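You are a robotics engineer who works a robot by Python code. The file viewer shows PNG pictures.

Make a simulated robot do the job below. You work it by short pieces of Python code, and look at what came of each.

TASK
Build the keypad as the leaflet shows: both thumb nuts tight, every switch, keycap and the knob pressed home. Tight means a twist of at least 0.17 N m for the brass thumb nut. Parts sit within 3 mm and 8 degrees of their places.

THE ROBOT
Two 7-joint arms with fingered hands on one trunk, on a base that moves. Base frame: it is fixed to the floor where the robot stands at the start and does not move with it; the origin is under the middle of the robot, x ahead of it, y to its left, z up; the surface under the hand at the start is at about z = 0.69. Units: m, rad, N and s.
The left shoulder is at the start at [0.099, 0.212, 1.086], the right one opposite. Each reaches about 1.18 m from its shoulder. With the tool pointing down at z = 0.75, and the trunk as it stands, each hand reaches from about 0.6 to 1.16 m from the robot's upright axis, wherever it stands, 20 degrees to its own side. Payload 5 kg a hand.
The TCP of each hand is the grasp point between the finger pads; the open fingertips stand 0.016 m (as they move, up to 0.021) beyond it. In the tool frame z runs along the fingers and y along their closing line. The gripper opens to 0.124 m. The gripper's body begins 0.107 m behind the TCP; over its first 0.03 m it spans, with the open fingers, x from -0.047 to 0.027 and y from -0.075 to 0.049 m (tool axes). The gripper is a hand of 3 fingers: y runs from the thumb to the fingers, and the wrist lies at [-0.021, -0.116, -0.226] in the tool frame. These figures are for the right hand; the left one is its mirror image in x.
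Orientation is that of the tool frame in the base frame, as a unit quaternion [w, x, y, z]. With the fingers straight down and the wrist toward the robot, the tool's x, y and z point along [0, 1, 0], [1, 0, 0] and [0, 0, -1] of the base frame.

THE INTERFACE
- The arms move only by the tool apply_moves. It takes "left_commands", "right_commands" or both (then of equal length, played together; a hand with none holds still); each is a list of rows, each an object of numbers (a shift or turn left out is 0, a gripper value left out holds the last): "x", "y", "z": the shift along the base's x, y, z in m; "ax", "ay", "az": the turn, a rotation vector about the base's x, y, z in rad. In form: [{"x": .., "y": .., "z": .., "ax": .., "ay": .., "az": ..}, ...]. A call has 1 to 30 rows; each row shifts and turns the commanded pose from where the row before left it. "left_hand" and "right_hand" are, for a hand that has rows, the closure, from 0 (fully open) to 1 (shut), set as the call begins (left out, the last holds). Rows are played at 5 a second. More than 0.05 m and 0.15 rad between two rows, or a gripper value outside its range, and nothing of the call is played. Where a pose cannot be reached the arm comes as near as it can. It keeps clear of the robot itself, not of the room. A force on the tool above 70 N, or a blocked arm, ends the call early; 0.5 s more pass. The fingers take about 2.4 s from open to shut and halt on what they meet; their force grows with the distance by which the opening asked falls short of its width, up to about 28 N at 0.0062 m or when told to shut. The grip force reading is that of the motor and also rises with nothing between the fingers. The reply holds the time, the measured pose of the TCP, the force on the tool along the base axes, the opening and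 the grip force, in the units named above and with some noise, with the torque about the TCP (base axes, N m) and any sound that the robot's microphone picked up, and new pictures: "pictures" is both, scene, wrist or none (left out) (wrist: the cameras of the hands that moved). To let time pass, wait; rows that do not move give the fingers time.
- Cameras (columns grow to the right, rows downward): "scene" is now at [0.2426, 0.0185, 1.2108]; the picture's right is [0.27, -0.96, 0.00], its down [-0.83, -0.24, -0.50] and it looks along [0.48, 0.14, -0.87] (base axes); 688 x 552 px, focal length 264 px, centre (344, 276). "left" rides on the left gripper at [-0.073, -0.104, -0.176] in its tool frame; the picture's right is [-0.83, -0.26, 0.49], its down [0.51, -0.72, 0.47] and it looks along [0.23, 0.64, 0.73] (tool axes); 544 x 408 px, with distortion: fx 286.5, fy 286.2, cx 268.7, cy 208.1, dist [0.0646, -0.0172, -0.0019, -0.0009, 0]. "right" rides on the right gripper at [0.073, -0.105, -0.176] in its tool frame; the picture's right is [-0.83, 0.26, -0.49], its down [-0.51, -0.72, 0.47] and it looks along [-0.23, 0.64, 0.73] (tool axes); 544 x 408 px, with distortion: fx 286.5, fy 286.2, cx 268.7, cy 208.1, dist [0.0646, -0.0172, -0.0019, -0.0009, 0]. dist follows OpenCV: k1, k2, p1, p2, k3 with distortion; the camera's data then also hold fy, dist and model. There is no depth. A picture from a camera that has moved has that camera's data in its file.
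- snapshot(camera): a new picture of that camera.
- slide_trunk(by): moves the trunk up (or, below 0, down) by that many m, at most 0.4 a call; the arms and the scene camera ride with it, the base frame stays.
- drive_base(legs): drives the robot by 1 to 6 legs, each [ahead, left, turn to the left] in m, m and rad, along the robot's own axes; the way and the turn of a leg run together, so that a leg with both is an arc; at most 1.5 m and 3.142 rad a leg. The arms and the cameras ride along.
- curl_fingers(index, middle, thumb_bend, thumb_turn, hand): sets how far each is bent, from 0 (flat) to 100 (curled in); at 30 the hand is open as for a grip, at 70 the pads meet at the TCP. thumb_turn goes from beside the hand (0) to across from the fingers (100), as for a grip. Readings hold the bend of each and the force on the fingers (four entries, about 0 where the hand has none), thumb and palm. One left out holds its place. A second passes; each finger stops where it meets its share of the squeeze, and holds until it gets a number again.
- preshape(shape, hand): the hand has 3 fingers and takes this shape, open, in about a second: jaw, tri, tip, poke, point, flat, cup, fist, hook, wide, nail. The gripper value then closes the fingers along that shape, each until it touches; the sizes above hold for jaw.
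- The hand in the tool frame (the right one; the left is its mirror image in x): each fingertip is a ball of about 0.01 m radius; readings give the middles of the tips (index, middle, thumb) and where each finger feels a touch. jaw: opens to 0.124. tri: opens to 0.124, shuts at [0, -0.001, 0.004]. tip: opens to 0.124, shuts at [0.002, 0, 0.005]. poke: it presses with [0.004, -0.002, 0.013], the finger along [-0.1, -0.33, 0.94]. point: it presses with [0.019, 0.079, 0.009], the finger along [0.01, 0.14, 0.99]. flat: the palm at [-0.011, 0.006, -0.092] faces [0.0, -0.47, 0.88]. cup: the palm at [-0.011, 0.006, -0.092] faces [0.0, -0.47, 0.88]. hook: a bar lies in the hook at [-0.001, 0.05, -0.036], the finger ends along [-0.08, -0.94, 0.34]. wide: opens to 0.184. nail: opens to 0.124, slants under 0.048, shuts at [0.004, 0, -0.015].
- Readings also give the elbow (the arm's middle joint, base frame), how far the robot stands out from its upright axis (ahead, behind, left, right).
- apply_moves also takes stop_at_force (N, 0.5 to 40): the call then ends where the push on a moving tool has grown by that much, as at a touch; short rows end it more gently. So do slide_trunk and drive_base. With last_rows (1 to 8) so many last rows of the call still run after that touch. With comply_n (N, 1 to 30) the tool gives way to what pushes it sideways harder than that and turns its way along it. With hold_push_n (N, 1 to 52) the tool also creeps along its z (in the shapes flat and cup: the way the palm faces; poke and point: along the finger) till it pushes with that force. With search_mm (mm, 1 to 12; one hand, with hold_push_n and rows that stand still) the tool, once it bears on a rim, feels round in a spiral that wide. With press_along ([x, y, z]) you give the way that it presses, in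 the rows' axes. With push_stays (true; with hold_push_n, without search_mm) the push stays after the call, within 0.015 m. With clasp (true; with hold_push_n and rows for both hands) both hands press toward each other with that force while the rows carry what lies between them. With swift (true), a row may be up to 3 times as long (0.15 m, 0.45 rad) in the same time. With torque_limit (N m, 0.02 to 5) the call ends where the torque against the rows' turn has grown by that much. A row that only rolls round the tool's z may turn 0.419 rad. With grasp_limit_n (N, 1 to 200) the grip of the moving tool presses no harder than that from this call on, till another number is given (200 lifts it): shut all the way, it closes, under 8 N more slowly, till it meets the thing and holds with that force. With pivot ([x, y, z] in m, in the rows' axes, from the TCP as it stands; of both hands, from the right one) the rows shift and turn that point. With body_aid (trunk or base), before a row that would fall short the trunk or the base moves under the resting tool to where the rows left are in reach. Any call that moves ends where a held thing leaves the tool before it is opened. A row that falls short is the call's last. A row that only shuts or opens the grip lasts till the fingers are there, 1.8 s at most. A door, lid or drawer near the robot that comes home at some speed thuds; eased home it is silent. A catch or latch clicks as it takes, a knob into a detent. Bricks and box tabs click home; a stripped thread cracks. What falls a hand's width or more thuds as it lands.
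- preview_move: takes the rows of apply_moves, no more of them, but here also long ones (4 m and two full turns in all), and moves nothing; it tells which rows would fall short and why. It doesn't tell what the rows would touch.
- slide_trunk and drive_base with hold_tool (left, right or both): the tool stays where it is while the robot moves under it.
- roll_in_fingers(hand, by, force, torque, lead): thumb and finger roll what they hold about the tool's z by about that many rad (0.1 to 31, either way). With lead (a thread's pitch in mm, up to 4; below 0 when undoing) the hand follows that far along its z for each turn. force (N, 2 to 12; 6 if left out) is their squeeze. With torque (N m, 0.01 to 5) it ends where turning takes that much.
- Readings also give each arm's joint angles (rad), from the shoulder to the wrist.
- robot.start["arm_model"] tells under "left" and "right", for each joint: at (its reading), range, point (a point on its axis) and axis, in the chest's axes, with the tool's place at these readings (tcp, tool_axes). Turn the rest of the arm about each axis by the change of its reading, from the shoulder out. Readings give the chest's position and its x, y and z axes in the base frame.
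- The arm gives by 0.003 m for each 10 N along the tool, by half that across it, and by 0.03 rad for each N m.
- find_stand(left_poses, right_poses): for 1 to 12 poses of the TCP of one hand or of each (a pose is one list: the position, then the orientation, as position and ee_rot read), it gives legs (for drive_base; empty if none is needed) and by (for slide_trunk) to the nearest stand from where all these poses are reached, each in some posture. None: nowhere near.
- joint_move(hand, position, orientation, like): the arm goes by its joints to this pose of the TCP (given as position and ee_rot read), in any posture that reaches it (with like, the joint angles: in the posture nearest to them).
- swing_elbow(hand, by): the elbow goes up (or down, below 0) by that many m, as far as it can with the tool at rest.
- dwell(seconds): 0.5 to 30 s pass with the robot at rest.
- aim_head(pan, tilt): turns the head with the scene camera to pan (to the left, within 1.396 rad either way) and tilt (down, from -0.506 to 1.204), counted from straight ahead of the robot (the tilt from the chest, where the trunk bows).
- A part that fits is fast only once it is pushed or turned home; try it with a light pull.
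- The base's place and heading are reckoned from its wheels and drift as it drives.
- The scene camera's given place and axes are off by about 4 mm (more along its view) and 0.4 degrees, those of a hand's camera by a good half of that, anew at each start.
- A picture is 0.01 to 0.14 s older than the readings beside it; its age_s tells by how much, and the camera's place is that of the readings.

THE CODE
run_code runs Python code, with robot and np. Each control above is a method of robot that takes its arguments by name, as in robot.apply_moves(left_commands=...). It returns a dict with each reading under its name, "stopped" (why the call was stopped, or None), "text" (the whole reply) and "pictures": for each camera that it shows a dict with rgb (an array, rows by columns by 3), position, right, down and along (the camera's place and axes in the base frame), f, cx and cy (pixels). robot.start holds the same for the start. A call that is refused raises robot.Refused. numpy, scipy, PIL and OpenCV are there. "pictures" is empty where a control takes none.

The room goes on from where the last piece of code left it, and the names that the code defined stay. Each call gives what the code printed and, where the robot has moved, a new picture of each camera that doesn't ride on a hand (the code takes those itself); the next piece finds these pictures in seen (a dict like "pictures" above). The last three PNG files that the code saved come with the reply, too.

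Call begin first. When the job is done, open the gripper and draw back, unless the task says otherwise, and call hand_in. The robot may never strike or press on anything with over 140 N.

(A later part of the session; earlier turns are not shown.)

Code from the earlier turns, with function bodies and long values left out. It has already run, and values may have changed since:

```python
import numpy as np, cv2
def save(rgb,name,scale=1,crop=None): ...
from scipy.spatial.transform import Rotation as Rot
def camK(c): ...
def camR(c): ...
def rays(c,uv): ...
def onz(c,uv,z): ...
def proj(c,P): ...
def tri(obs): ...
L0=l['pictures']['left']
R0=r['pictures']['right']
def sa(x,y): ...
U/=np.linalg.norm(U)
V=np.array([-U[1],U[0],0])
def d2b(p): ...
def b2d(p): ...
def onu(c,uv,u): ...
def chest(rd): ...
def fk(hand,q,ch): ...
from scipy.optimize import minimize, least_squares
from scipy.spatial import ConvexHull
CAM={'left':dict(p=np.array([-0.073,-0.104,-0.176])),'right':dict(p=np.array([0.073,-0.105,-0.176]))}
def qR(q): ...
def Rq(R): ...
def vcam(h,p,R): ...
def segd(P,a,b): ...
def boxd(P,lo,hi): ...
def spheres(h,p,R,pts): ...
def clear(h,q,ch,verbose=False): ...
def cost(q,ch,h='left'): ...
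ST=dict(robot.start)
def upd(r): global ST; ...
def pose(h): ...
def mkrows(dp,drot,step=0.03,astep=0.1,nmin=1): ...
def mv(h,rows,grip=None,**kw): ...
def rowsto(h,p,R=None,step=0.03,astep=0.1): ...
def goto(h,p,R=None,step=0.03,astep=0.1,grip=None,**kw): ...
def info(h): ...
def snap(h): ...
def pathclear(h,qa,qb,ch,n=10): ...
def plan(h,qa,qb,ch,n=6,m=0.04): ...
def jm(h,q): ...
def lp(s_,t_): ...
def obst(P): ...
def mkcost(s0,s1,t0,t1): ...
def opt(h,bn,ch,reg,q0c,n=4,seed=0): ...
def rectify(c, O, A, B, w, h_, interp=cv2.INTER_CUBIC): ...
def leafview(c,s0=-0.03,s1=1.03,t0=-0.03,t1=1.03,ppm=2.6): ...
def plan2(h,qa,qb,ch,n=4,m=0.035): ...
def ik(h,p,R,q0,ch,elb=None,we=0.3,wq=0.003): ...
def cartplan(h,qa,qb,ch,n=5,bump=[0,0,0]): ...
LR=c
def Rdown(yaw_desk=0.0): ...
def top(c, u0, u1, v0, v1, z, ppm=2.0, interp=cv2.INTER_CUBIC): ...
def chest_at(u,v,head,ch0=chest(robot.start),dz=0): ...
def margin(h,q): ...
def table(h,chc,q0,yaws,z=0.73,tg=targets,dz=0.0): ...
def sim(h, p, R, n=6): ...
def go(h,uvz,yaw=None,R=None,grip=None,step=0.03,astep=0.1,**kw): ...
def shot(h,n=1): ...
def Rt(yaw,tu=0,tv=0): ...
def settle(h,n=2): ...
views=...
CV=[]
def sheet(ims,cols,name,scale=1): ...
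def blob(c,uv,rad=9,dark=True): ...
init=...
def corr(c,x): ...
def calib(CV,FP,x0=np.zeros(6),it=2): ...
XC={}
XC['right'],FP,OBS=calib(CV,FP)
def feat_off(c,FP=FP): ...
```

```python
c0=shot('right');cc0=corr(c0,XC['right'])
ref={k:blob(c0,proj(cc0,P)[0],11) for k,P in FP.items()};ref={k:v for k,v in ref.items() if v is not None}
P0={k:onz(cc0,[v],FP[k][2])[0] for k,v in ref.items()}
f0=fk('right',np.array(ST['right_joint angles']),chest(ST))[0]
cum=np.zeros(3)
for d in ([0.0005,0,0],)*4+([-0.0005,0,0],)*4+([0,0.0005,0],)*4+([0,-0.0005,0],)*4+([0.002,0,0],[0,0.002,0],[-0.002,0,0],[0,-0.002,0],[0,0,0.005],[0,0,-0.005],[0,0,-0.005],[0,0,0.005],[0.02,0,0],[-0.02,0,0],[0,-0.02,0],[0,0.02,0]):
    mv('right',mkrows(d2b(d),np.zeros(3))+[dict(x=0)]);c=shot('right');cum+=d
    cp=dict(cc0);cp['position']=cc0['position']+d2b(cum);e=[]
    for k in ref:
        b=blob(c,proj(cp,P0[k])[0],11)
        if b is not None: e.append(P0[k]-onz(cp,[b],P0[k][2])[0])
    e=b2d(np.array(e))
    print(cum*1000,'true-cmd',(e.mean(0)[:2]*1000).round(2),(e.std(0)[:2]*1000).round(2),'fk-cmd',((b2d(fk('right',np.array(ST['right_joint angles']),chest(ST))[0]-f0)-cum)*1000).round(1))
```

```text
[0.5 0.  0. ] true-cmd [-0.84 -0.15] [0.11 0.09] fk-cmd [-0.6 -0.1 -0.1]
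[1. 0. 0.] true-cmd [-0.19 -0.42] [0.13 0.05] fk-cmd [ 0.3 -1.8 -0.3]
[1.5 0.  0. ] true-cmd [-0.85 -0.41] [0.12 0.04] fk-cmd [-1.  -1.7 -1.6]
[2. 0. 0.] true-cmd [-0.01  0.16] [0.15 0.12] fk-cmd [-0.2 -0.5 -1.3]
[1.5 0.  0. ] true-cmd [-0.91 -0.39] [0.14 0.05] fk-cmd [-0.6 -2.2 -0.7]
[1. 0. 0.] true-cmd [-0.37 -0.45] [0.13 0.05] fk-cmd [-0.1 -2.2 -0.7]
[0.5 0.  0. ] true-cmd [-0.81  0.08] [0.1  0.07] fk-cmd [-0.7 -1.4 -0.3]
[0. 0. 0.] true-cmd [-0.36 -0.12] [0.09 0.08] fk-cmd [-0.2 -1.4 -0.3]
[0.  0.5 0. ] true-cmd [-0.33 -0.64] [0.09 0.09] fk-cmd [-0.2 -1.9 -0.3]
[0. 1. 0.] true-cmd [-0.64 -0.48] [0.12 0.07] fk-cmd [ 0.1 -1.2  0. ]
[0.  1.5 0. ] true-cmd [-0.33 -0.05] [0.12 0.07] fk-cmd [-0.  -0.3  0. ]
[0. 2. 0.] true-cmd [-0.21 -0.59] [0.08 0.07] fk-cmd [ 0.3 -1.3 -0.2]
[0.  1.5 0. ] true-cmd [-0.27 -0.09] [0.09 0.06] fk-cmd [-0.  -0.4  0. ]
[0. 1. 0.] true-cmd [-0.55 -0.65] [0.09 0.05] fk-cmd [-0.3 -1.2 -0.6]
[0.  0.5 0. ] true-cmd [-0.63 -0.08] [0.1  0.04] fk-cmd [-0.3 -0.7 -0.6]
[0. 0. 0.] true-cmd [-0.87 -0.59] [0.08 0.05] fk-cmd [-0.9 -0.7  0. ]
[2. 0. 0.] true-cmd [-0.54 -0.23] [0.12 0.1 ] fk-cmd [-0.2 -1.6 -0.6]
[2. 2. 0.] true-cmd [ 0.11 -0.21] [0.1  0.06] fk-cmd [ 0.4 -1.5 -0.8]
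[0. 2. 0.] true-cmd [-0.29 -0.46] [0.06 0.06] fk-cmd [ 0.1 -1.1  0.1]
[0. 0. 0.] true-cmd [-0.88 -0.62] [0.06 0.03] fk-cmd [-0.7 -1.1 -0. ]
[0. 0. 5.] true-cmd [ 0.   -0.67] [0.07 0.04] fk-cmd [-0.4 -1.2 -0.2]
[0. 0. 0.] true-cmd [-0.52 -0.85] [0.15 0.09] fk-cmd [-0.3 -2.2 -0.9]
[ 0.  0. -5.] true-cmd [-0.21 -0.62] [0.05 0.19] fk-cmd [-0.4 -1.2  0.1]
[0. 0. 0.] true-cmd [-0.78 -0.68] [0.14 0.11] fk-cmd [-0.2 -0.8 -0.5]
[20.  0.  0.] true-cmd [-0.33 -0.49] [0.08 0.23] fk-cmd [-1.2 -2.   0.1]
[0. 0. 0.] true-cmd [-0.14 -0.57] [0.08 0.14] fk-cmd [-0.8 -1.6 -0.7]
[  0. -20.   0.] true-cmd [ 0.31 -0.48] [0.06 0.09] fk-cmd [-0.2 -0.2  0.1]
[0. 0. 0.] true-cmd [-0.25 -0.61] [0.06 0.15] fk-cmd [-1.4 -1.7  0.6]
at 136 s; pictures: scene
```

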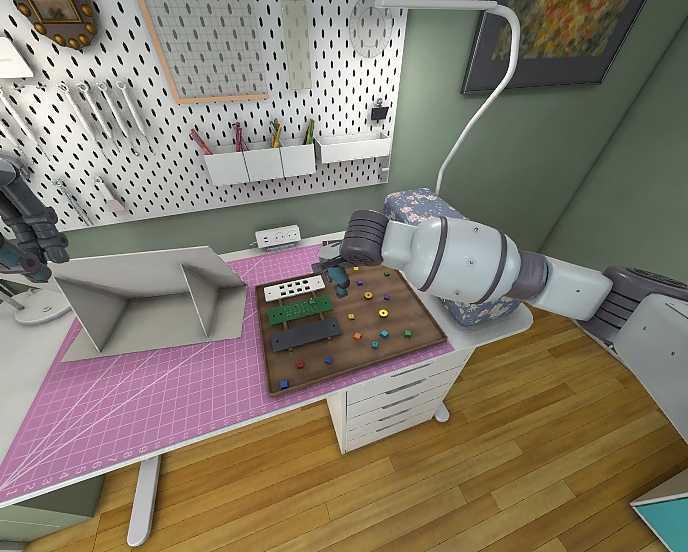

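```python
KF={}
def kf_reset(h):
    p,R=np.array(ST[h+'_position'],float),qR(ST[h+'_ee_rot'])
    KF[h]=dict(p=p,R=R,vp=0.0007**2,vr=0.0025**2,last=p.copy())
def kf_meas(h,p,R):
    k=KF[h];g=k['vp']/(k['vp']+0.0007**2);k['p']=k['p']+g*(p-k['p']);k['vp']*=1-g
    g=k['vr']/(k['vr']+0.0025**2);k['R']=Rot.from_rotvec(g*Rot.from_matrix(R@k['R'].T).as_rotvec()).as_matrix()@k['R'];k['vr']*=1-g
def rawpose(h): return np.array(ST[h+'_position'],float),qR(ST[h+'_ee_rot'])
def pose(h): return KF[h]['p'].copy(),KF[h]['R'].copy()
for h in ('left','right'): kf_reset(h)
LOG=[]
def mv(h,rows,grip=None,quiet=False,**kw):
    a={h+'_commands':rows}
    if grip is not None: a[h+'_hand']=float(grip)
    r=upd(robot.apply_moves(**a,**kw));LOG.append((h,rows,kw,r['text']))
    k=KF[h];p,R=rawpose(h);dist=0
    for w in rows:
        d=np.array([w.get(x,0) for x in 'xyz'],float);dr=np.array([w.get(x,0) for x in ('ax','ay','az')],float)
        k['p']=k['p']+d;k['R']=Rot.from_rotvec(dr).as_matrix()@k['R'];dist+=np.linalg.norm(d)+0.1*np.linalg.norm(dr)
    special=r['stopped'] or any(x in kw for x in ('hold_push_n','comply_n','pivot','body_aid'))
    ep=np.linalg.norm(p-k['p']);er=np.linalg.norm(Rot.from_matrix(R@k['R'].T).as_rotvec())
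    if special or ep>0.005 or er>0.02:
        if not special: print('  (pose off by',round(ep,4),round(er,3),')')
        R_=k['R'];vr=k['vr'];kf_reset(h)
        if er<0.009 and 'comply_n' not in kw: KF[h]['R']=R_;KF[h]['vr']=vr
    else:
        k['vp']+=(0.00003+0.002*dist)**2;k['vr']+=(0.0001+0.003*dist)**2
        if np.linalg.norm(p-k['last'])>0.0004 and np.linalg.norm(ST[h+'_wrist_force'])<3: kf_meas(h,p,R);k['last']=p.copy()
    if r['stopped'] and not quiet: print('STOPPED:',r['stopped'])
    snd=[l for l in r['text'].split('\n') if 'sound' in l.lower() or 'heard' in l.lower()]
    if snd: print('  SOUND',snd)
    return r
def vcam(h,p,R):
    c={k:v for k,v in (L0 if h=='left' else R0).items() if k!='rgb'}
    Rc=R@CAM[h]['R']; c.update(position=p+R@CAM[h]['p'],right=Rc[:,0],down=Rc[:,1],along=Rc[:,2]); return c
def shot(h,n=1):
    cs=[snap(h) for _ in range(n)];p,R=pose(h);c=vcam(h,p,R)
    c['rgb']=cs[0]['rgb'] if n==1 else np.round(np.mean([x['rgb'] for x in cs],0)).astype(np.uint8)
    c['tool']=(p,R);c['hand']=h;c['raw']={k:cs[-1][k] for k in ('position','right','down','along')};return c
# nominal mount
for h,sx in (('right',1),('left',-1)):
    CAM[h]['p']=np.array([0.073*sx,-0.1045,-0.176])
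Rm=Rot.from_matrix([c['tool'][1].T@camR(c) for c in CV]).mean().as_matrix();print(Rm,np.mean([c['tool'][1].T@(c['position']-c['tool'][0]) for c in CV],0));CAM['right']['R']=Rm
# anchor the filter with some small moves
for i in range(8): mv('right',[dict(z=0.004*(-1)**i)])
views=[(0.56,-0.05,0.76,0,0,0),(0.58,-0.08,0.76,0.4,0,0),(0.62,-0.07,0.78,0.8,0,0),(0.66,-0.05,0.78,1.2,0,0),(0.64,-0.02,0.80,0.5,0.2,0),(0.62,-0.06,0.79,0.2,0,0.3),
(0.58,-0.04,0.75,0,0,0),(0.56,-0.06,0.78,-0.4,0,0),(0.54,-0.06,0.79,-0.2,-0.3,0),(0.58,-0.07,0.79,0.2,0,-0.3),(0.6,-0.03,0.79,0.3,-0.25,0.1),(0.58,-0.07,0.86,0.3,0,0),(0.6,-0.02,0.8,-0.1,0.25,0),(0.6,-0.06,0.75,0.2,0,0)]
CV=[]
for u,v,z,yaw,tu,tv in views:
    R=Rt(yaw,tu,tv);s_=sim('right',d2b([u,v,z]),R,2)
    pv=robot.preview_move(right_commands=rowsto('right',d2b([u,v,z]),R))['text']
    if s_[0][0]<0.022 or not pv.startswith('every'): print('skip',s_,pv[:150]);continue
    r=go('right',[u,v,z],R=R)
    if r['stopped']: break
    settle('right');CV.append(shot('right'));p,R_=pose('right');pr,Rr=rawpose('right')
    print(b2d(p)-[u,v,z],b2d(pr-p),Rot.from_matrix(Rr@R_.T).as_rotvec())
XC['right'],FP,OBS=calib(CV,FP)
for k in FP: print(k,b2d(FP[k]))
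```

```text
[[-0.8301 -0.5071 -0.2318]
 [ 0.262  -0.7218  0.6406]
 [-0.4922  0.471   0.7321]] [ 0.0736 -0.104  -0.1756]
[-0.0001  0.     -0.0002] [-0.0001 -0.0001 -0.0007] [0.0021 0.0002 0.0018]
[ 0.0001 -0.0001  0.0001] [ 0.0003 -0.0004  0.0005] [-0.0016 -0.0035 -0.0063]
[-0.0001  0.0001 -0.0001] [-0.0004  0.0001 -0.0005] [ 0.001   0.0034 -0.0081]
[ 0.0001  0.0003 -0.0003] [ 0.0003  0.0009 -0.001 ] [-0.0017  0.0016 -0.001 ]
[-0.0004 -0.0001 -0.0001] [-0.001  -0.0006 -0.0005] [ 0.0004  0.0035 -0.0026]
[-0.0003 -0.      0.0001] [-0.0012 -0.0001  0.0002] [ 0.0023 -0.0025 -0.0053]
[ 0.0002 -0.0002 -0.0003] [ 0.0005 -0.0007 -0.0005] [-0.0029  0.0024 -0.0007]
[-0.     -0.0004  0.    ] [ 0.0001 -0.0013  0.0002] [ 0.0012 -0.0013  0.0012]
[0.     0.0003 0.0002] [0.0002 0.0007 0.0006] [-0.0012  0.0026  0.0013]
[0.     0.     0.0003] [0.0001 0.0004 0.0009] [ 0.0013  0.0015 -0.0007]
[-0.0004  0.0002 -0.0003] [-0.0003  0.0002 -0.0002] [-0.0001  0.0006 -0.0001]
[ 0.0001 -0.0001 -0.0003] [ 0.0001 -0.0004 -0.0004] [ 0.0017 -0.0006 -0.0004]
[0.0002 0.0003 0.0004] [0.0001 0.0002 0.0005] [-0.002   0.0019 -0.0011]
[-0.0002  0.0005 -0.0002] [-0.0002  0.0006 -0.0004] [ 0.0056  0.0004 -0.0004]
n 67 rms 0.44853546986674153 corr [-0.0022  0.0062  0.0104 -0.0003 -0.0013  0.0017]
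sd [0.0024 0.0022 0.0023 0.0006 0.0007 0.0006 0.0003 0.0002 0.0006]
0 6 [-0.6971  0.1404] [0.2061 0.1464]
1 5 [ 0.4429 -0.6771] [0.3067 0.2897]
2 5 [ 0.2377 -0.3218] [0.3621 0.2678]
3 5 [-0.2768  0.1834] [0.074  0.2063]
4 3 [-0.315  -0.1693] [0.029  0.0246]
5 6 [-0.2141 -0.3563] [0.1112 0.2753]
6 5 [0.1447 0.8329] [0.1032 0.1689]
7 5 [-0.1874 -0.3952] [0.2658 0.1025]
8 4 [-0.1347  0.2482] [0.102 0.197]
9 5 [0.9647 0.1307] [0.38   0.1589]
10 5 [-0.197  -0.0888] [0.1764 0.0877]
11 4 [0.128  0.6157] [0.2205 0.215 ]
12 3 [0.283  0.0979] [0.0515 0.0251]
13 6 [0.3077 0.0483] [0.1621 0.1716]
pcbR [ 0.588 -0.037  0.706]
pcbL [0.5882 0.1115 0.7068]
chip [0.5881 0.0919 0.7074]
foamR [ 0.5025 -0.0347  0.7067]
foamL [0.5023 0.1156 0.7062]
whL [0.6727 0.1107 0.7121]
whR [ 0.6734 -0.0373  0.7101]
at 166 s; pictures: scene
```

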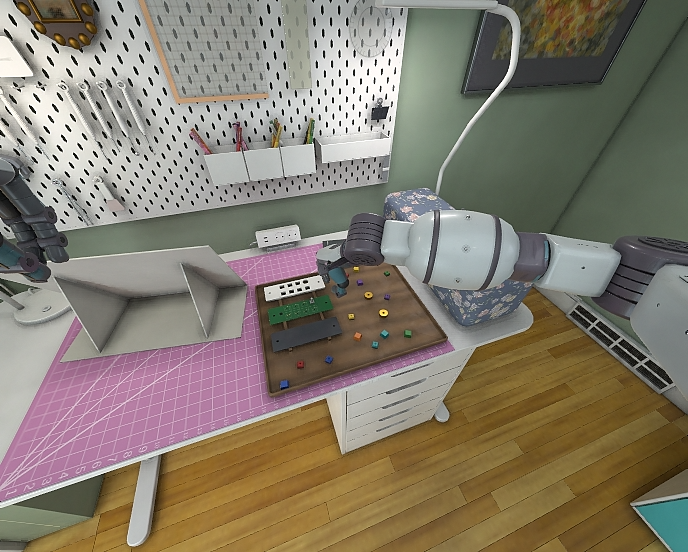

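```python
def setmount(h,x):
    R=CAM[h]['R'];CAM[h]['p']=CAM[h]['p']+R@x[3:6];CAM[h]['R']=R@Rot.from_rotvec(x[:3]).as_matrix()
CAM0={h:dict(CAM[h]) for h in CAM}
setmount('right',XC['right']);CV=[corr(c,XC['right']) for c in CV];XC['right']=np.zeros(6);print(CAM['right'])
def safe_go(h,uvz,yaw=None,R=None,mincl=0.015,**kw):
    if R is None: R=pose(h)[1] if yaw is None else Rdown(yaw)
    s_=sim(h,d2b(uvz),R,3);rows=rowsto(h,d2b(uvz),R)
    pv=robot.preview_move(**{h+'_commands':rows[:30]})['text']
    if s_[0][0]<mincl or not pv.startswith('every'): raise RuntimeError(f'unsafe {s_} {pv[:300]}')
    r=go(h,uvz,R=R,**kw)
    if r['stopped']: raise RuntimeError('stopped '+r['stopped'])
    return r
def crop(c,P,half=30,scale=5):
    uv=proj(c,P)[0];M=np.array([[1/scale,0,uv[0]-half],[0,1/scale,uv[1]-half]])
    return cv2.warpAffine(np.asarray(c['rgb']),M,(2*half*scale,2*half*scale),flags=cv2.INTER_CUBIC|cv2.WARP_INVERSE_MAP)
PV=[]
for u,v,z,yaw in [(0.5,-0.13,0.745,0),(0.47,-0.03,0.745,0),(0.47,0.04,0.745,0.3),(0.49,-0.2,0.745,0),(0.58,-0.22,0.745,0)]:
    try: safe_go('right',[u,v,z],yaw)
    except RuntimeError as e: print(e);continue
    settle('right');PV.append(shot('right',4))
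sheet([c['rgb'][:,:330] for c in PV],3,'a.png',1.3)
```

```text
{'p': array([ 0.0735, -0.1025, -0.1752]), 'R': array([[-0.8339, -0.4979, -0.2381],
       [ 0.2505, -0.7259,  0.6406],
       [-0.4918,  0.4745,  0.73  ]])}
at 176 s; pictures: scene, a.png
```

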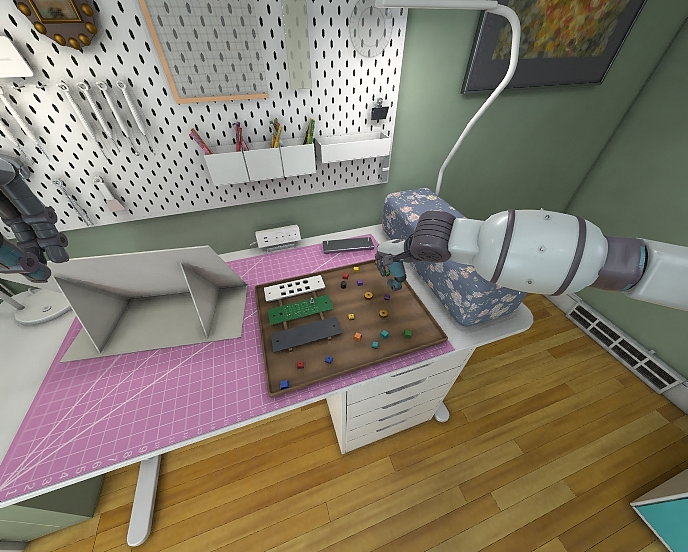

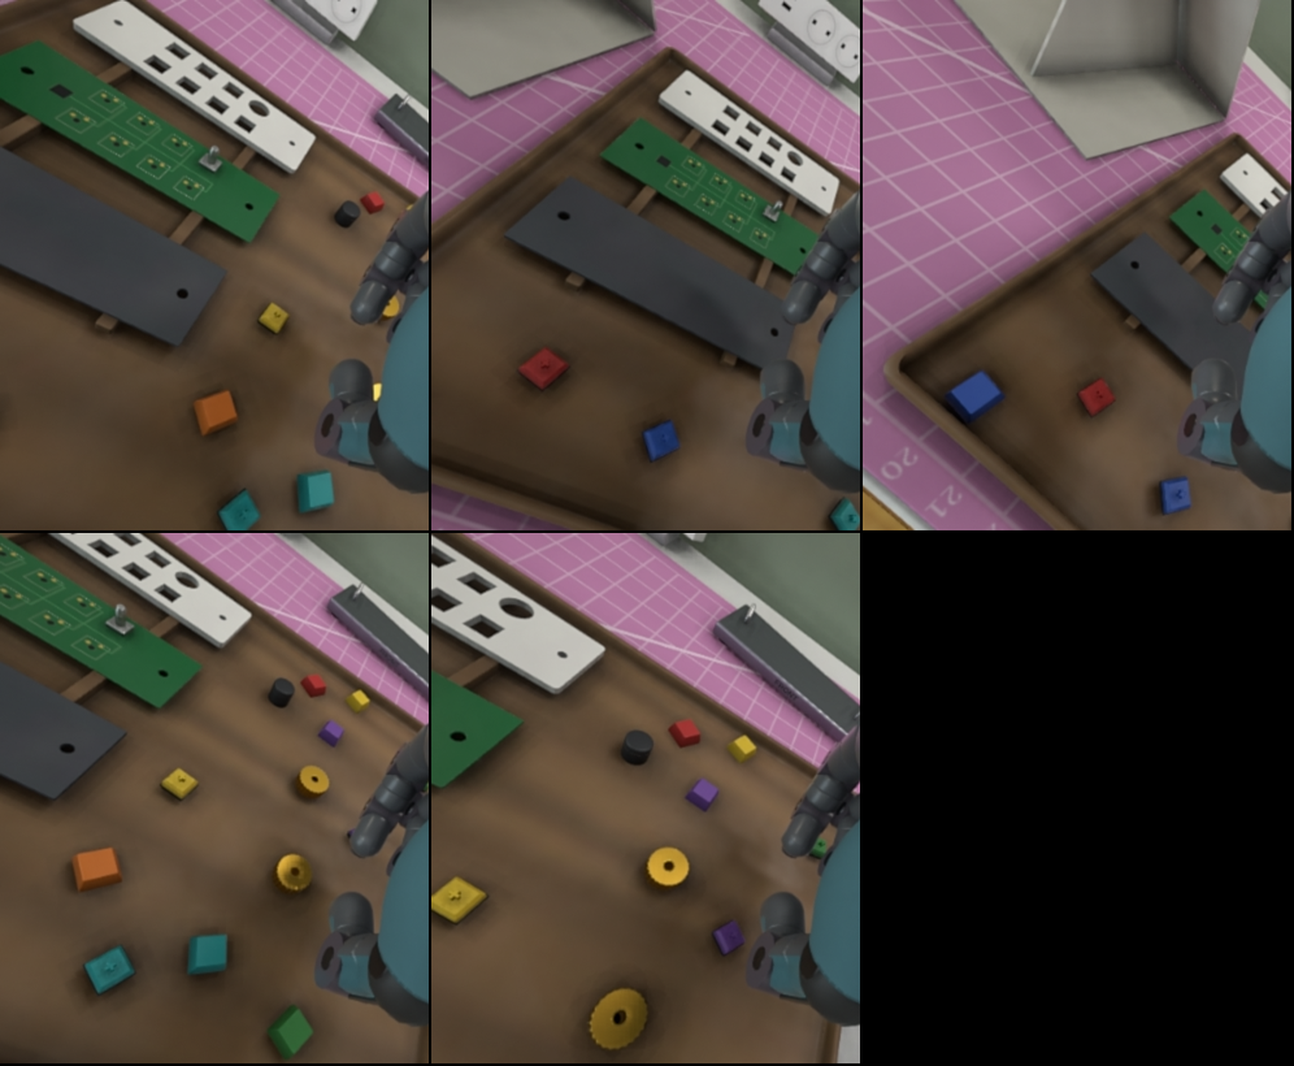

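```python
def crop_px(c,uv,half=24,scale=5,gain=1.4):
    M=np.array([[1/scale,0,uv[0]-half],[0,1/scale,uv[1]-half]])
    im=cv2.warpAffine(np.asarray(c['rgb']),M,(int(2*half*scale),int(2*half*scale)),flags=cv2.INTER_CUBIC|cv2.WARP_INVERSE_MAP)
    return np.clip(im.astype(float)*gain,0,255).astype(np.uint8)
def sp(i,x,y): return (x/1.3-(i%3)*332,y/1.3-(i//3)*410)
items=[(0,274,318),(0,239,508),(1,543,368),(1,661,440),(2,1097,397),(2,1175,495),(3,179,783),(3,109,970),(4,462,899),(4,728,938),(0,216,412),(2,975,395),(3,97,868),(3,208,954),(4,637,747),(4,668,867),(4,618,1018),(3,313,781),(3,120,620),(4,750,615)]
sheet([crop_px(PV[i],sp(i,x,y),26,4) for i,x,y in items],5,'a.png')
```

```text
at 176 s; pictures: a.png
```

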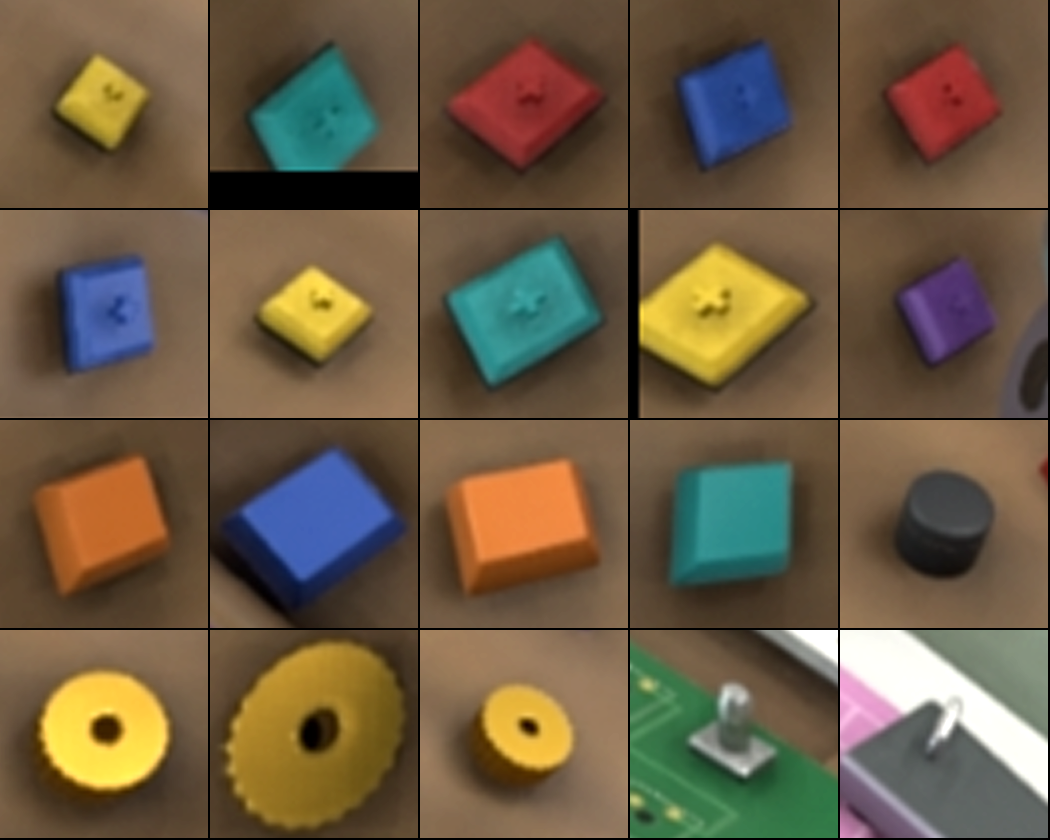

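```python
BV=[]
for u,v,z,yaw in [(0.70,-0.22,0.78,0),(0.78,-0.28,0.78,-0.17),(0.82,-0.29,0.785,0.0),(0.82,-0.28,0.785,0.4),(0.82,-0.24,0.78,-0.5),(0.82,-0.19,0.77,-0.17)]:
    try: safe_go('right',[u,v,z],yaw,mincl=0.005)
    except RuntimeError as e: print(e);continue
    settle('right');BV.append(shot('right',4));info('right')
sheet([c['rgb'][:,:330] for c in BV],3,'a.png',1.3)
```

```text
right t 177.9 desk [ 0.7002 -0.2199  0.78  ] base [0.7338 0.0142 0.78  ] F [0.1, -0.3, -0.8] gap 0.0244 ff [0.0, 0.0, 0.1, 0.1, 0.0, 0.1] elbow [ 0.2139 -0.4816  1.0336] q [1.833, 0.892, -1.374, 1.632, 0.92, -1.03, 0.792] (np.float64(0.068), 'bolster', 'fore')
right t 179.6 desk [ 0.7796 -0.2799  0.7796] base [ 0.8282 -0.0175  0.7796] F [0.0, -1.5, 0.1] gap 0.0244 ff [0.0, 0.0, 0.1, 0.1, 0.0, 0.0] elbow [ 0.2509 -0.4479  1.0335] q [1.855, 0.789, -1.353, 1.344, 0.929, -1.018, 0.771] (np.float64(0.034), 'bolster', 'hand')
right t 180.9 desk [ 0.8199 -0.2902  0.7853] base [ 0.8696 -0.0144  0.7853] F [0.1, -0.1, 0.7] gap 0.0244 ff [0.0, 0.1, 0.0, 0.0, 0.0, 0.0] elbow [ 0.2783 -0.4246  1.0366] q [1.874, 0.716, -1.323, 1.143, 1.101, -0.93, 0.421] (np.float64(0.019), 'cups', 'hand')
right t 182.6 desk [ 0.8201 -0.2797  0.7848] base [ 0.8665 -0.0044  0.7848] F [-0.7, -0.7, -0.9] gap 0.0244 ff [0.0, 0.0, 0.0, 0.0, 0.0, 0.0] elbow [ 0.2815 -0.4124  1.0296] q [1.862, 0.689, -1.262, 1.031, 1.431, -0.909, -0.199] (np.float64(0.018), 'cups', 'hand')
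right t 185.7 desk [ 0.82   -0.2402  0.7799] base [0.8539 0.0331 0.7799] F [0.2, 0.2, -0.3] gap 0.0244 ff [0.1, 0.0, 0.1, 0.0, 0.1, 0.0] elbow [ 0.3046 -0.3826  1.0348] q [1.901, 0.618, -1.395, 1.208, 0.787, -1.204, 1.14] (np.float64(0.025), 'cups', 'hand')
right t 187.4 desk [ 0.8197 -0.19    0.7703] base [0.8375 0.0805 0.7703] F [-0.4, 0.5, 0.3] gap 0.0244 ff [0.0, 0.0, 0.1, 0.1, 0.0, 0.1] elbow [ 0.306 -0.388  1.03 ] q [1.892, 0.618, -1.403, 1.237, 0.887, -1.045, 0.855] (np.float64(0.023), 'peg', 'hand')
at 187 s; pictures: scene, a.png
```

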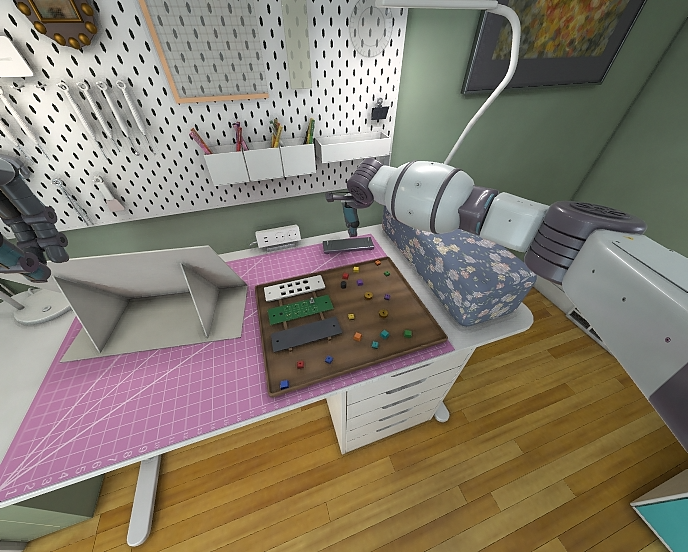

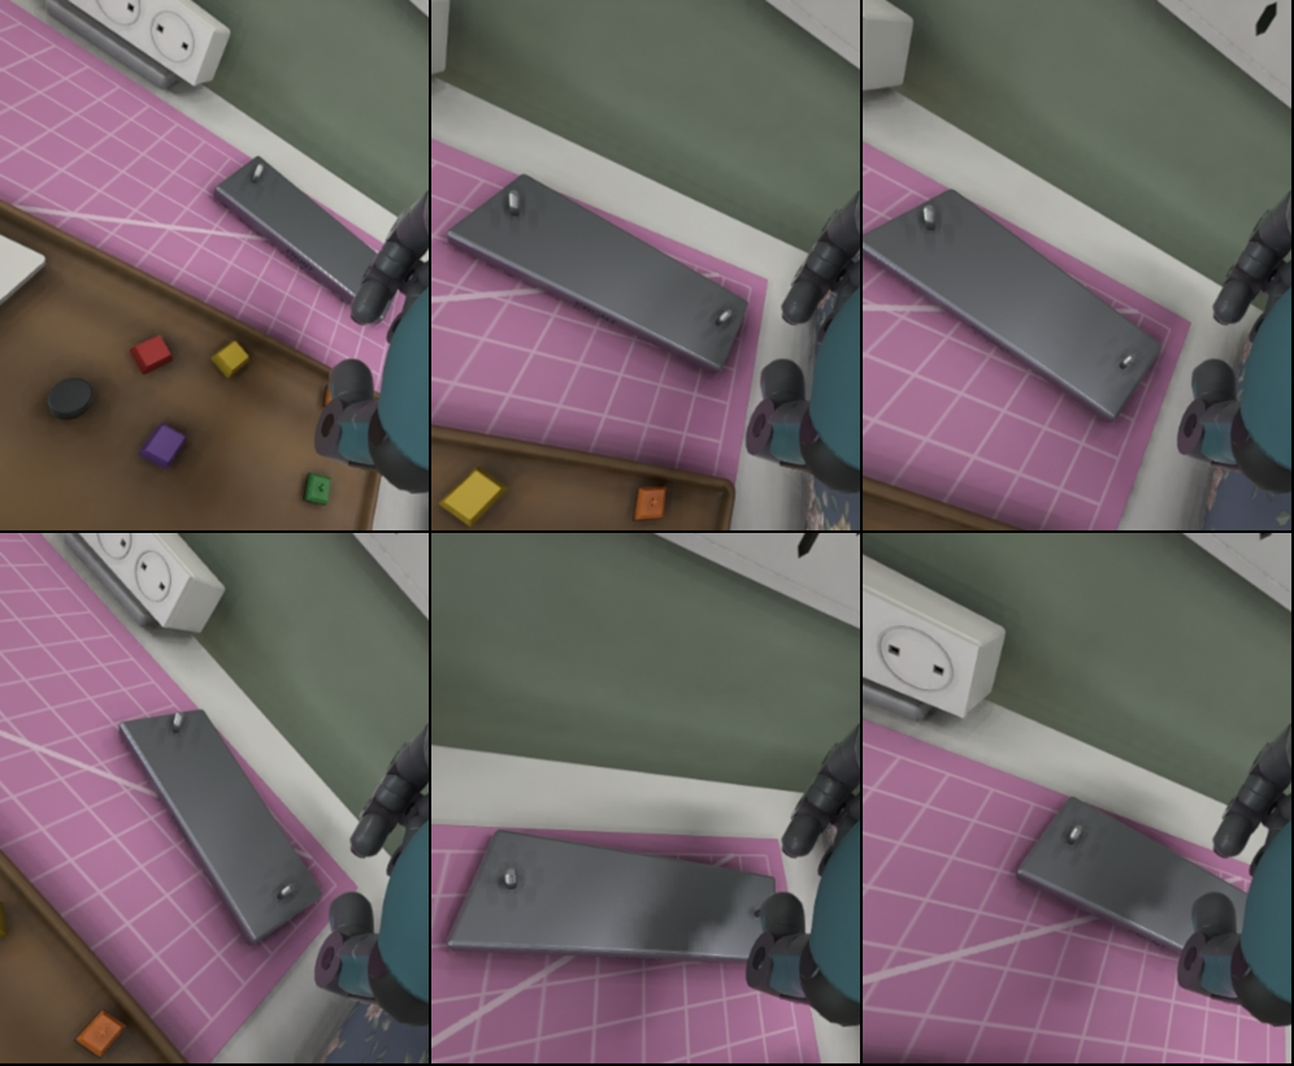

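```python
obs=dict(FL=[(0,216,190),(1,449,236),(3,120,724),(4,449,944),(5,1018,872)],FR=[(1,718,368),(2,1113,418),(3,252,940)],BL=[(0,260,157),(1,524,175),(2,953,190),(3,203,710),(4,499,830),(5,1072,797)],BR=[(1,748,303),(2,1160,346),(3,321,898)])
BC={}
for k,o in obs.items():
    BC[k],e=tri([(BV[i],sp(i,x,y)) for i,x,y in o]);print(k,b2d(BC[k]),[x.tolist() for x in e])
items=[(0,258,172),(1,514,203),(2,929,217),(3,178,722),(4,510,879),(5,1074,834),(1,724,317),(2,1126,360),(3,286,891)]
sheet([crop_px(BV[i],sp(i,x,y),16,8,1.2) for i,x,y in items],4,'a.png')
sheet([crop_px(BV[0],sp(0,300,262),40,6,1.8),crop_px(BV[1],sp(1,595,310),40,6,1.8),crop_px(PV[4],sp(4,790,690),40,6,1.8),crop_px(R0,(55,165),40,6,1.8)],2,'b.png')
save(np.clip(leafview(LR,0.5,1.0,0.0,0.3,5)*1.5,0,255),'c.png')
```

```text
FL [ 0.8187 -0.0934  0.7063] [[-1.3, -2.1], [-0.9, -0.2], [0.5, 1.9], [1.2, 0.1], [0.9, 0.3]]
FR [ 0.7879 -0.2684  0.7058] [[0.1, 0.2], [-0.3, -0.0], [0.3, -0.1]]
BL [ 0.8792 -0.1049  0.7088] [[-1.8, -2.0], [0.5, -0.1], [-0.0, 0.9], [-0.1, 0.8], [1.4, 0.0], [1.3, 0.0]]
BR [ 0.8508 -0.2827  0.6995] [[-0.9, 0.3], [1.2, 0.8], [0.2, -1.0]]
at 187 s; pictures: a.png, b.png, c.png
```

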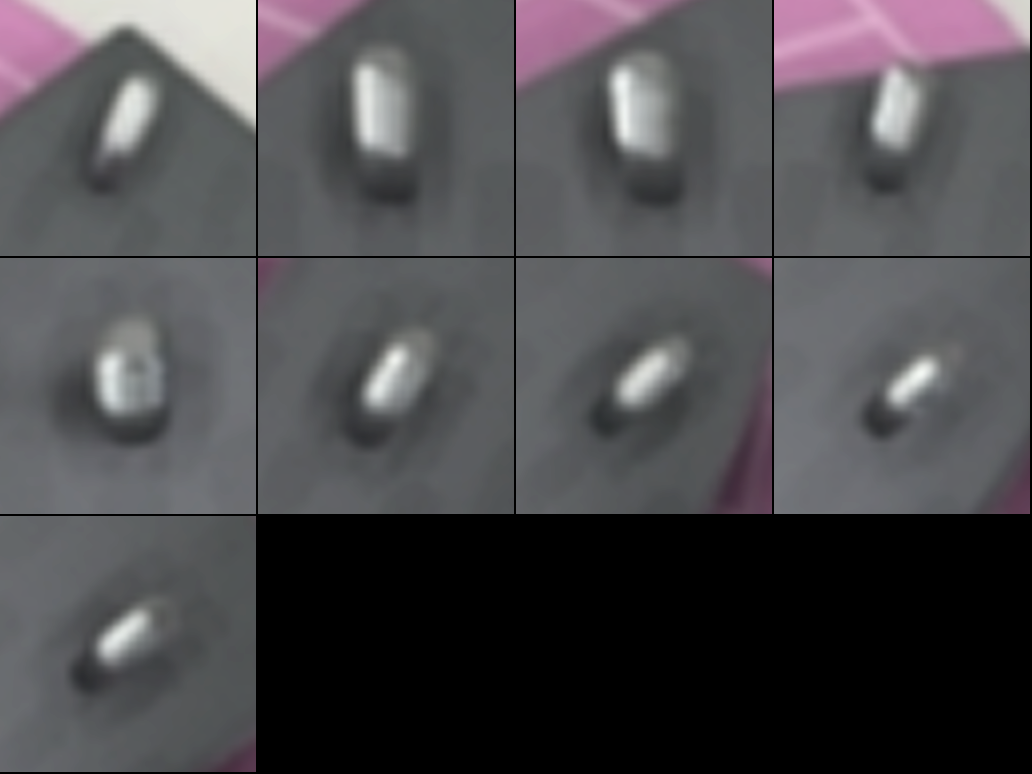

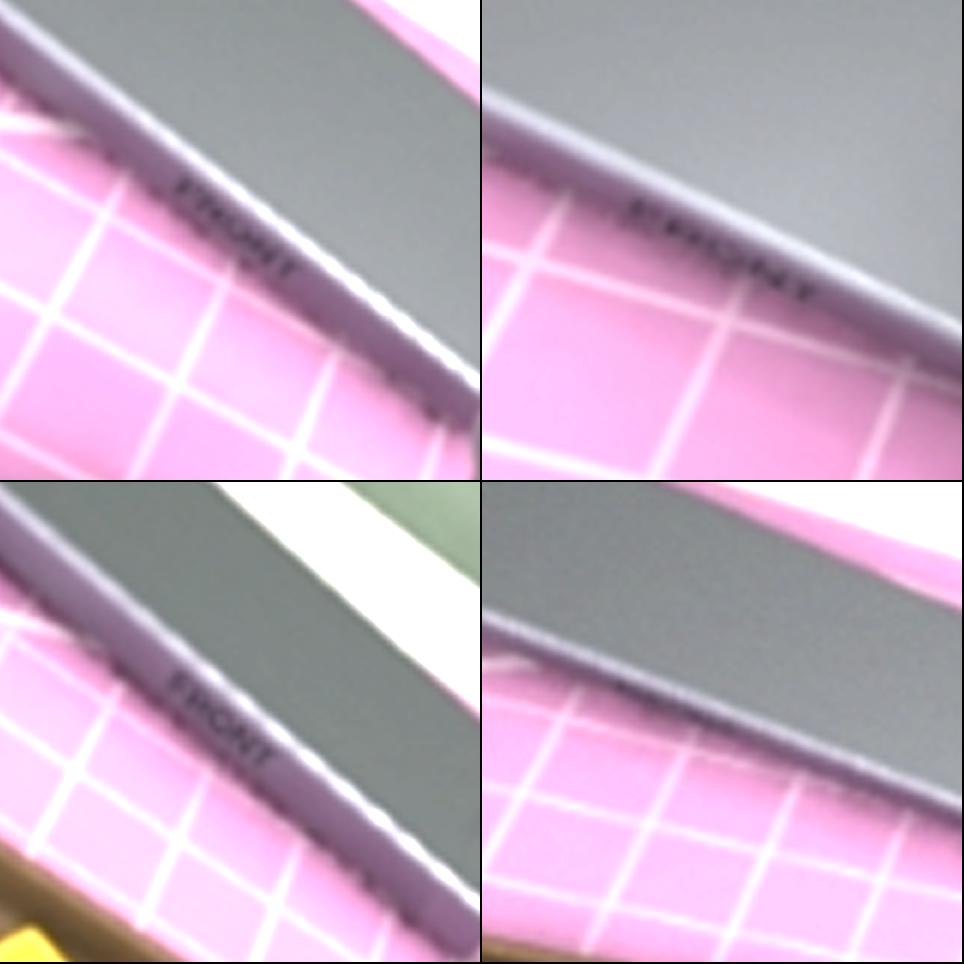

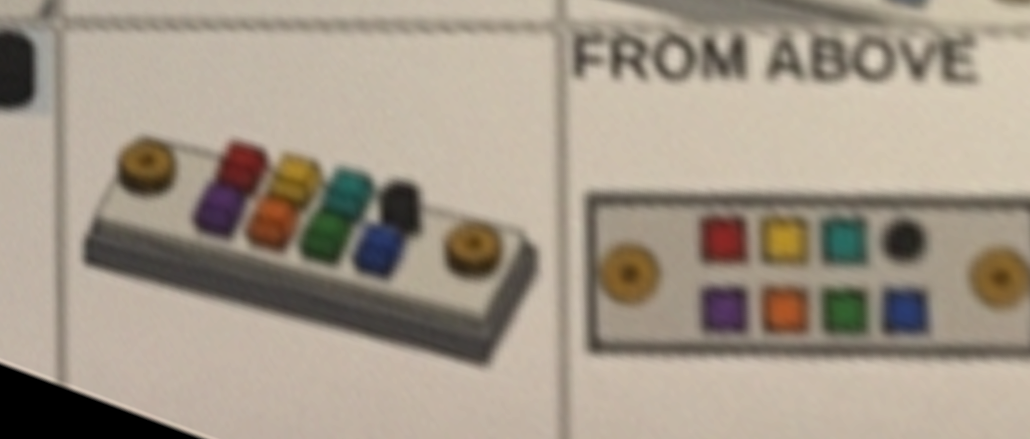

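```python
from scipy.ndimage import map_coordinates
def pj(c,P):
    K,d=camK(c)
    if '_R' not in c or c.get('_k') is not c['along']: c['_R']=camR(c);c['_k']=c['along']
    q=(np.asarray(P).reshape(-1,3)-c['position'])@c['_R']
    x=q[:,0]/q[:,2];y=q[:,1]/q[:,2];r2=x*x+y*y;k=1+d[0]*r2+d[1]*r2*r2
    return np.c_[(x*k+2*d[2]*x*y+d[3]*(r2+2*x*x))*K[0,0]+K[0,2],(y*k+d[2]*(r2+2*y*y)+2*d[3]*x*y)*K[1,1]+K[1,2]]
def samp(img,uv): return np.stack([map_coordinates(img[:,:,i],[uv[...,1],uv[...,0]],order=1,mode='nearest') for i in range(img.shape[2])],-1)
def edge_meas(c,uv,nr,rng_=4,minc=12):
    img=c.get('_f')
    if img is None or c.get('_fk') is not c['rgb']: img=c['_f']=np.asarray(c['rgb']).astype(np.float32);c['_fk']=c['rgb']
    ts=np.arange(-rng_-1.5,rng_+1.51,0.25);tg=np.c_[-nr[:,1],nr[:,0]]
    pr=sum(samp(img,uv[:,None]+ts[None,:,None]*nr[:,None]+s_*tg[:,None]) for s_ in (-0.7,0,0.7))/3
    g=np.linalg.norm(pr[:,8:]-pr[:,:-8],axis=2);tc=ts[4:-4]
    g2=g*np.exp(-0.5*(tc/(rng_*0.9))**2);j=g2.argmax(1);off=np.zeros(len(uv));ok=np.zeros(len(uv),bool)
    for i,jj in enumerate(j):
        while 0<jj<len(tc)-1 and g[i,jj+1]>g[i,jj]: jj+=1
        while 0<jj<len(tc)-1 and g[i,jj-1]>g[i,jj]: jj-=1
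        if 2<=jj<len(tc)-2 and g[i,jj]>minc:
            lo=max(jj-4,0);hi=min(jj+5,len(tc));w=np.clip(g[i,lo:hi]-0.7*g[i,jj],0,None);off[i]=(w*tc[lo:hi]).sum()/w.sum();ok[i]=True
    return off,ok
def sil_edges(c,Vt):
    q=(Vt-c['position'])@camR(c);hv=ConvexHull(q[:,:2]/q[:,2:]).vertices
    return [(hv[i],hv[(i+1)%len(hv)]) for i in range(len(hv))]
def fit(model,x0,views,prior=None,edges=None,mask=None,its=(6,4,3,2.5),sp_=3,minc=12,verbose=True,ret=False):
    # model(x,view)->vertices (base frame); edges(view,V)->list of index pairs
    x=np.array(x0,float);x00=x.copy();prior=np.array(prior if prior is not None else np.ones(len(x))*0.05,float)
    for rg in its:
        data=[]
        for c in views:
            Vt=model(x,c);E=(edges or sil_edges)(c,Vt);uvv=pj(c,Vt);A=[];B=[];T=[]
            for a,b in E:
                L=np.linalg.norm(uvv[a]-uvv[b]);n=int(max(1,(L-3)//sp_+1)) if L>6 else 1
                if L<1: continue
                for t in (np.linspace(1.8/L,1-1.8/L,n) if n>1 else [0.5]): A.append(a);B.append(b);T.append(t)
            A=np.array(A);B=np.array(B);T=np.array(T)[:,None]
            P=Vt[A]*(1-T)+Vt[B]*T;uv=pj(c,P);d=pj(c,P+(Vt[B]-Vt[A])*0.01)-uv;d/=np.linalg.norm(d,axis=1,keepdims=True);nr=np.c_[d[:,1],-d[:,0]]
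            H,Wd=c['rgb'].shape[:2];ok=(uv[:,0]>4)&(uv[:,1]>4)&(uv[:,0]<Wd-5)&(uv[:,1]<H-5)
            ok&=(mask or default_mask)(c,uv,P)
            if ok.sum()==0: continue
            off,o2=edge_meas(c,uv[ok],nr[ok],rg,minc);idx=np.where(ok)[0][o2]
            if len(idx): data.append((c,A[idx],B[idx],T[idx],nr[idx],uv[idx]+nr[idx]*off[o2][:,None]))
        def f(x):
            e=[]
            for c,A,B,T,nr,m in data:
                Vt=model(x,c);e.append(((pj(c,Vt[A]*(1-T)+Vt[B]*T)-m)*nr).sum(1))
            return np.r_[np.concatenate(e),(x-x00)/prior*0.5]
        o=least_squares(f,x,loss='cauchy',f_scale=max(0.4,rg/5),x_scale=np.minimum(prior,0.01));x=o.x
    e=f(x)[:-len(x)]
    if verbose: print('fit n',len(e),'med|e| %.2f'%np.median(np.abs(e)),'inl %.2f'%np.mean(np.abs(e)<1),x)
    return (x,data,e) if ret else x
def default_mask(c,uv,P):
    if 'mask' in c: return ~c['mask'][np.clip(uv[:,1].round().astype(int),0,407),np.clip(uv[:,0].round().astype(int),0,543)]
    if c.get('hand')=='right': return (uv[:,0]<236)|((uv[:,1]<150)&(uv[:,0]<300))|(uv[:,1]<115)
    return np.ones(len(uv),bool)
def yawR(a): return np.array([[np.cos(a),-np.sin(a),0],[np.sin(a),np.cos(a),0],[0,0,1]])
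def boxv(W_,L_,h,r=0):
    if r==0: xy=np.array([[1,1],[1,-1],[-1,-1],[-1,1]])*[W_/2,L_/2]
    else: xy=np.array([[sx*(W_/2-r)+r*np.cos(a0-t),sy*(L_/2-r)+r*np.sin(a0-t)] for sx,sy,a0 in ((1,1,np.pi/2),(1,-1,0),(-1,-1,-np.pi/2),(-1,1,np.pi)) for t in (0,np.pi/4,np.pi/2)])
    return np.vstack([np.c_[xy,np.zeros(len(xy))],np.c_[xy,-h*np.ones(len(xy))]])
def place(Vl,u,v,z,yaw): return d2b(Vl@yawR(yaw).T+[u,v,z])
def draw(c,Vs,scale=2,edges=None,box=None,gain=1.3,pts=None):
    im=cv2.resize(np.clip(np.asarray(c['rgb']).astype(float)*gain,0,255).astype(np.uint8),None,fx=scale,fy=scale,interpolation=cv2.INTER_CUBIC)
    for Vt in Vs:
        for a,b in (edges or sil_edges)(c,Vt):
            uv=(pj(c,Vt[a]+np.linspace(0,1,8)[:,None]*(Vt[b]-Vt[a]))+0.5)*scale-0.5
            cv2.polylines(im,[np.round(uv*16).astype(np.int32)],False,(0,255,255),1,cv2.LINE_AA,4)
    if pts is not None:
        for uv in (pj(c,pts)+0.5)*scale-0.5: cv2.circle(im,tuple(int(round(t*16)) for t in uv),24,(255,0,0),-1,cv2.LINE_AA,4)
    if box is not None: im=im[max(0,int(box[1]*scale)):int(box[3]*scale),max(0,int(box[0]*scale)):int(box[2]*scale)]
    return im
PL={}
for n,u,z,h,r_ in (('foam',0.5025,0.7065,0.0015,0),('pcb',0.588,0.7065,0.0016,0),('white',0.673,0.711,0.005,0.003)):
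    m=lambda x,c,h=h,r_=r_:place(boxv(x[4],x[5],h,r_),*x[:4])
    print(n);PL[n]=fit(m,[u,0.038,z,0,0.057,0.175],CV+PV[:2],prior=[.01,.01,.005,.05,.005,.005],minc=8)
mb=lambda x,c:place(boxv(x[4],x[5],x[6],0.002),*x[:4])
PL['base']=fit(mb,[0.834,-0.187,0.707,-0.175,0.062,0.180,0.012],BV,prior=[.01,.01,.005,.05,.005,.005,.005])
sheet([draw(c,[mb(PL['base'],c)],1.5,box=(0,80,330,350)) for c in BV[:4]],2,'a.png')
```

```text
foam
fit n 2033 med|e| 0.35 inl 0.84 [ 0.5027  0.0397  0.7083 -0.0044  0.0558  0.176 ]
pcb
fit n 2560 med|e| 0.35 inl 0.91 [ 0.5879  0.0371  0.7075 -0.0031  0.0557  0.176 ]
white
fit n 1718 med|e| 0.42 inl 0.82 [ 0.6735  0.037   0.7113 -0.0022  0.0563  0.1764]
fit n 821 med|e| 0.30 inl 0.87 [ 0.8345 -0.1863  0.7087 -0.1727  0.0617  0.1813  0.0037]
at 187 s; pictures: a.png
```

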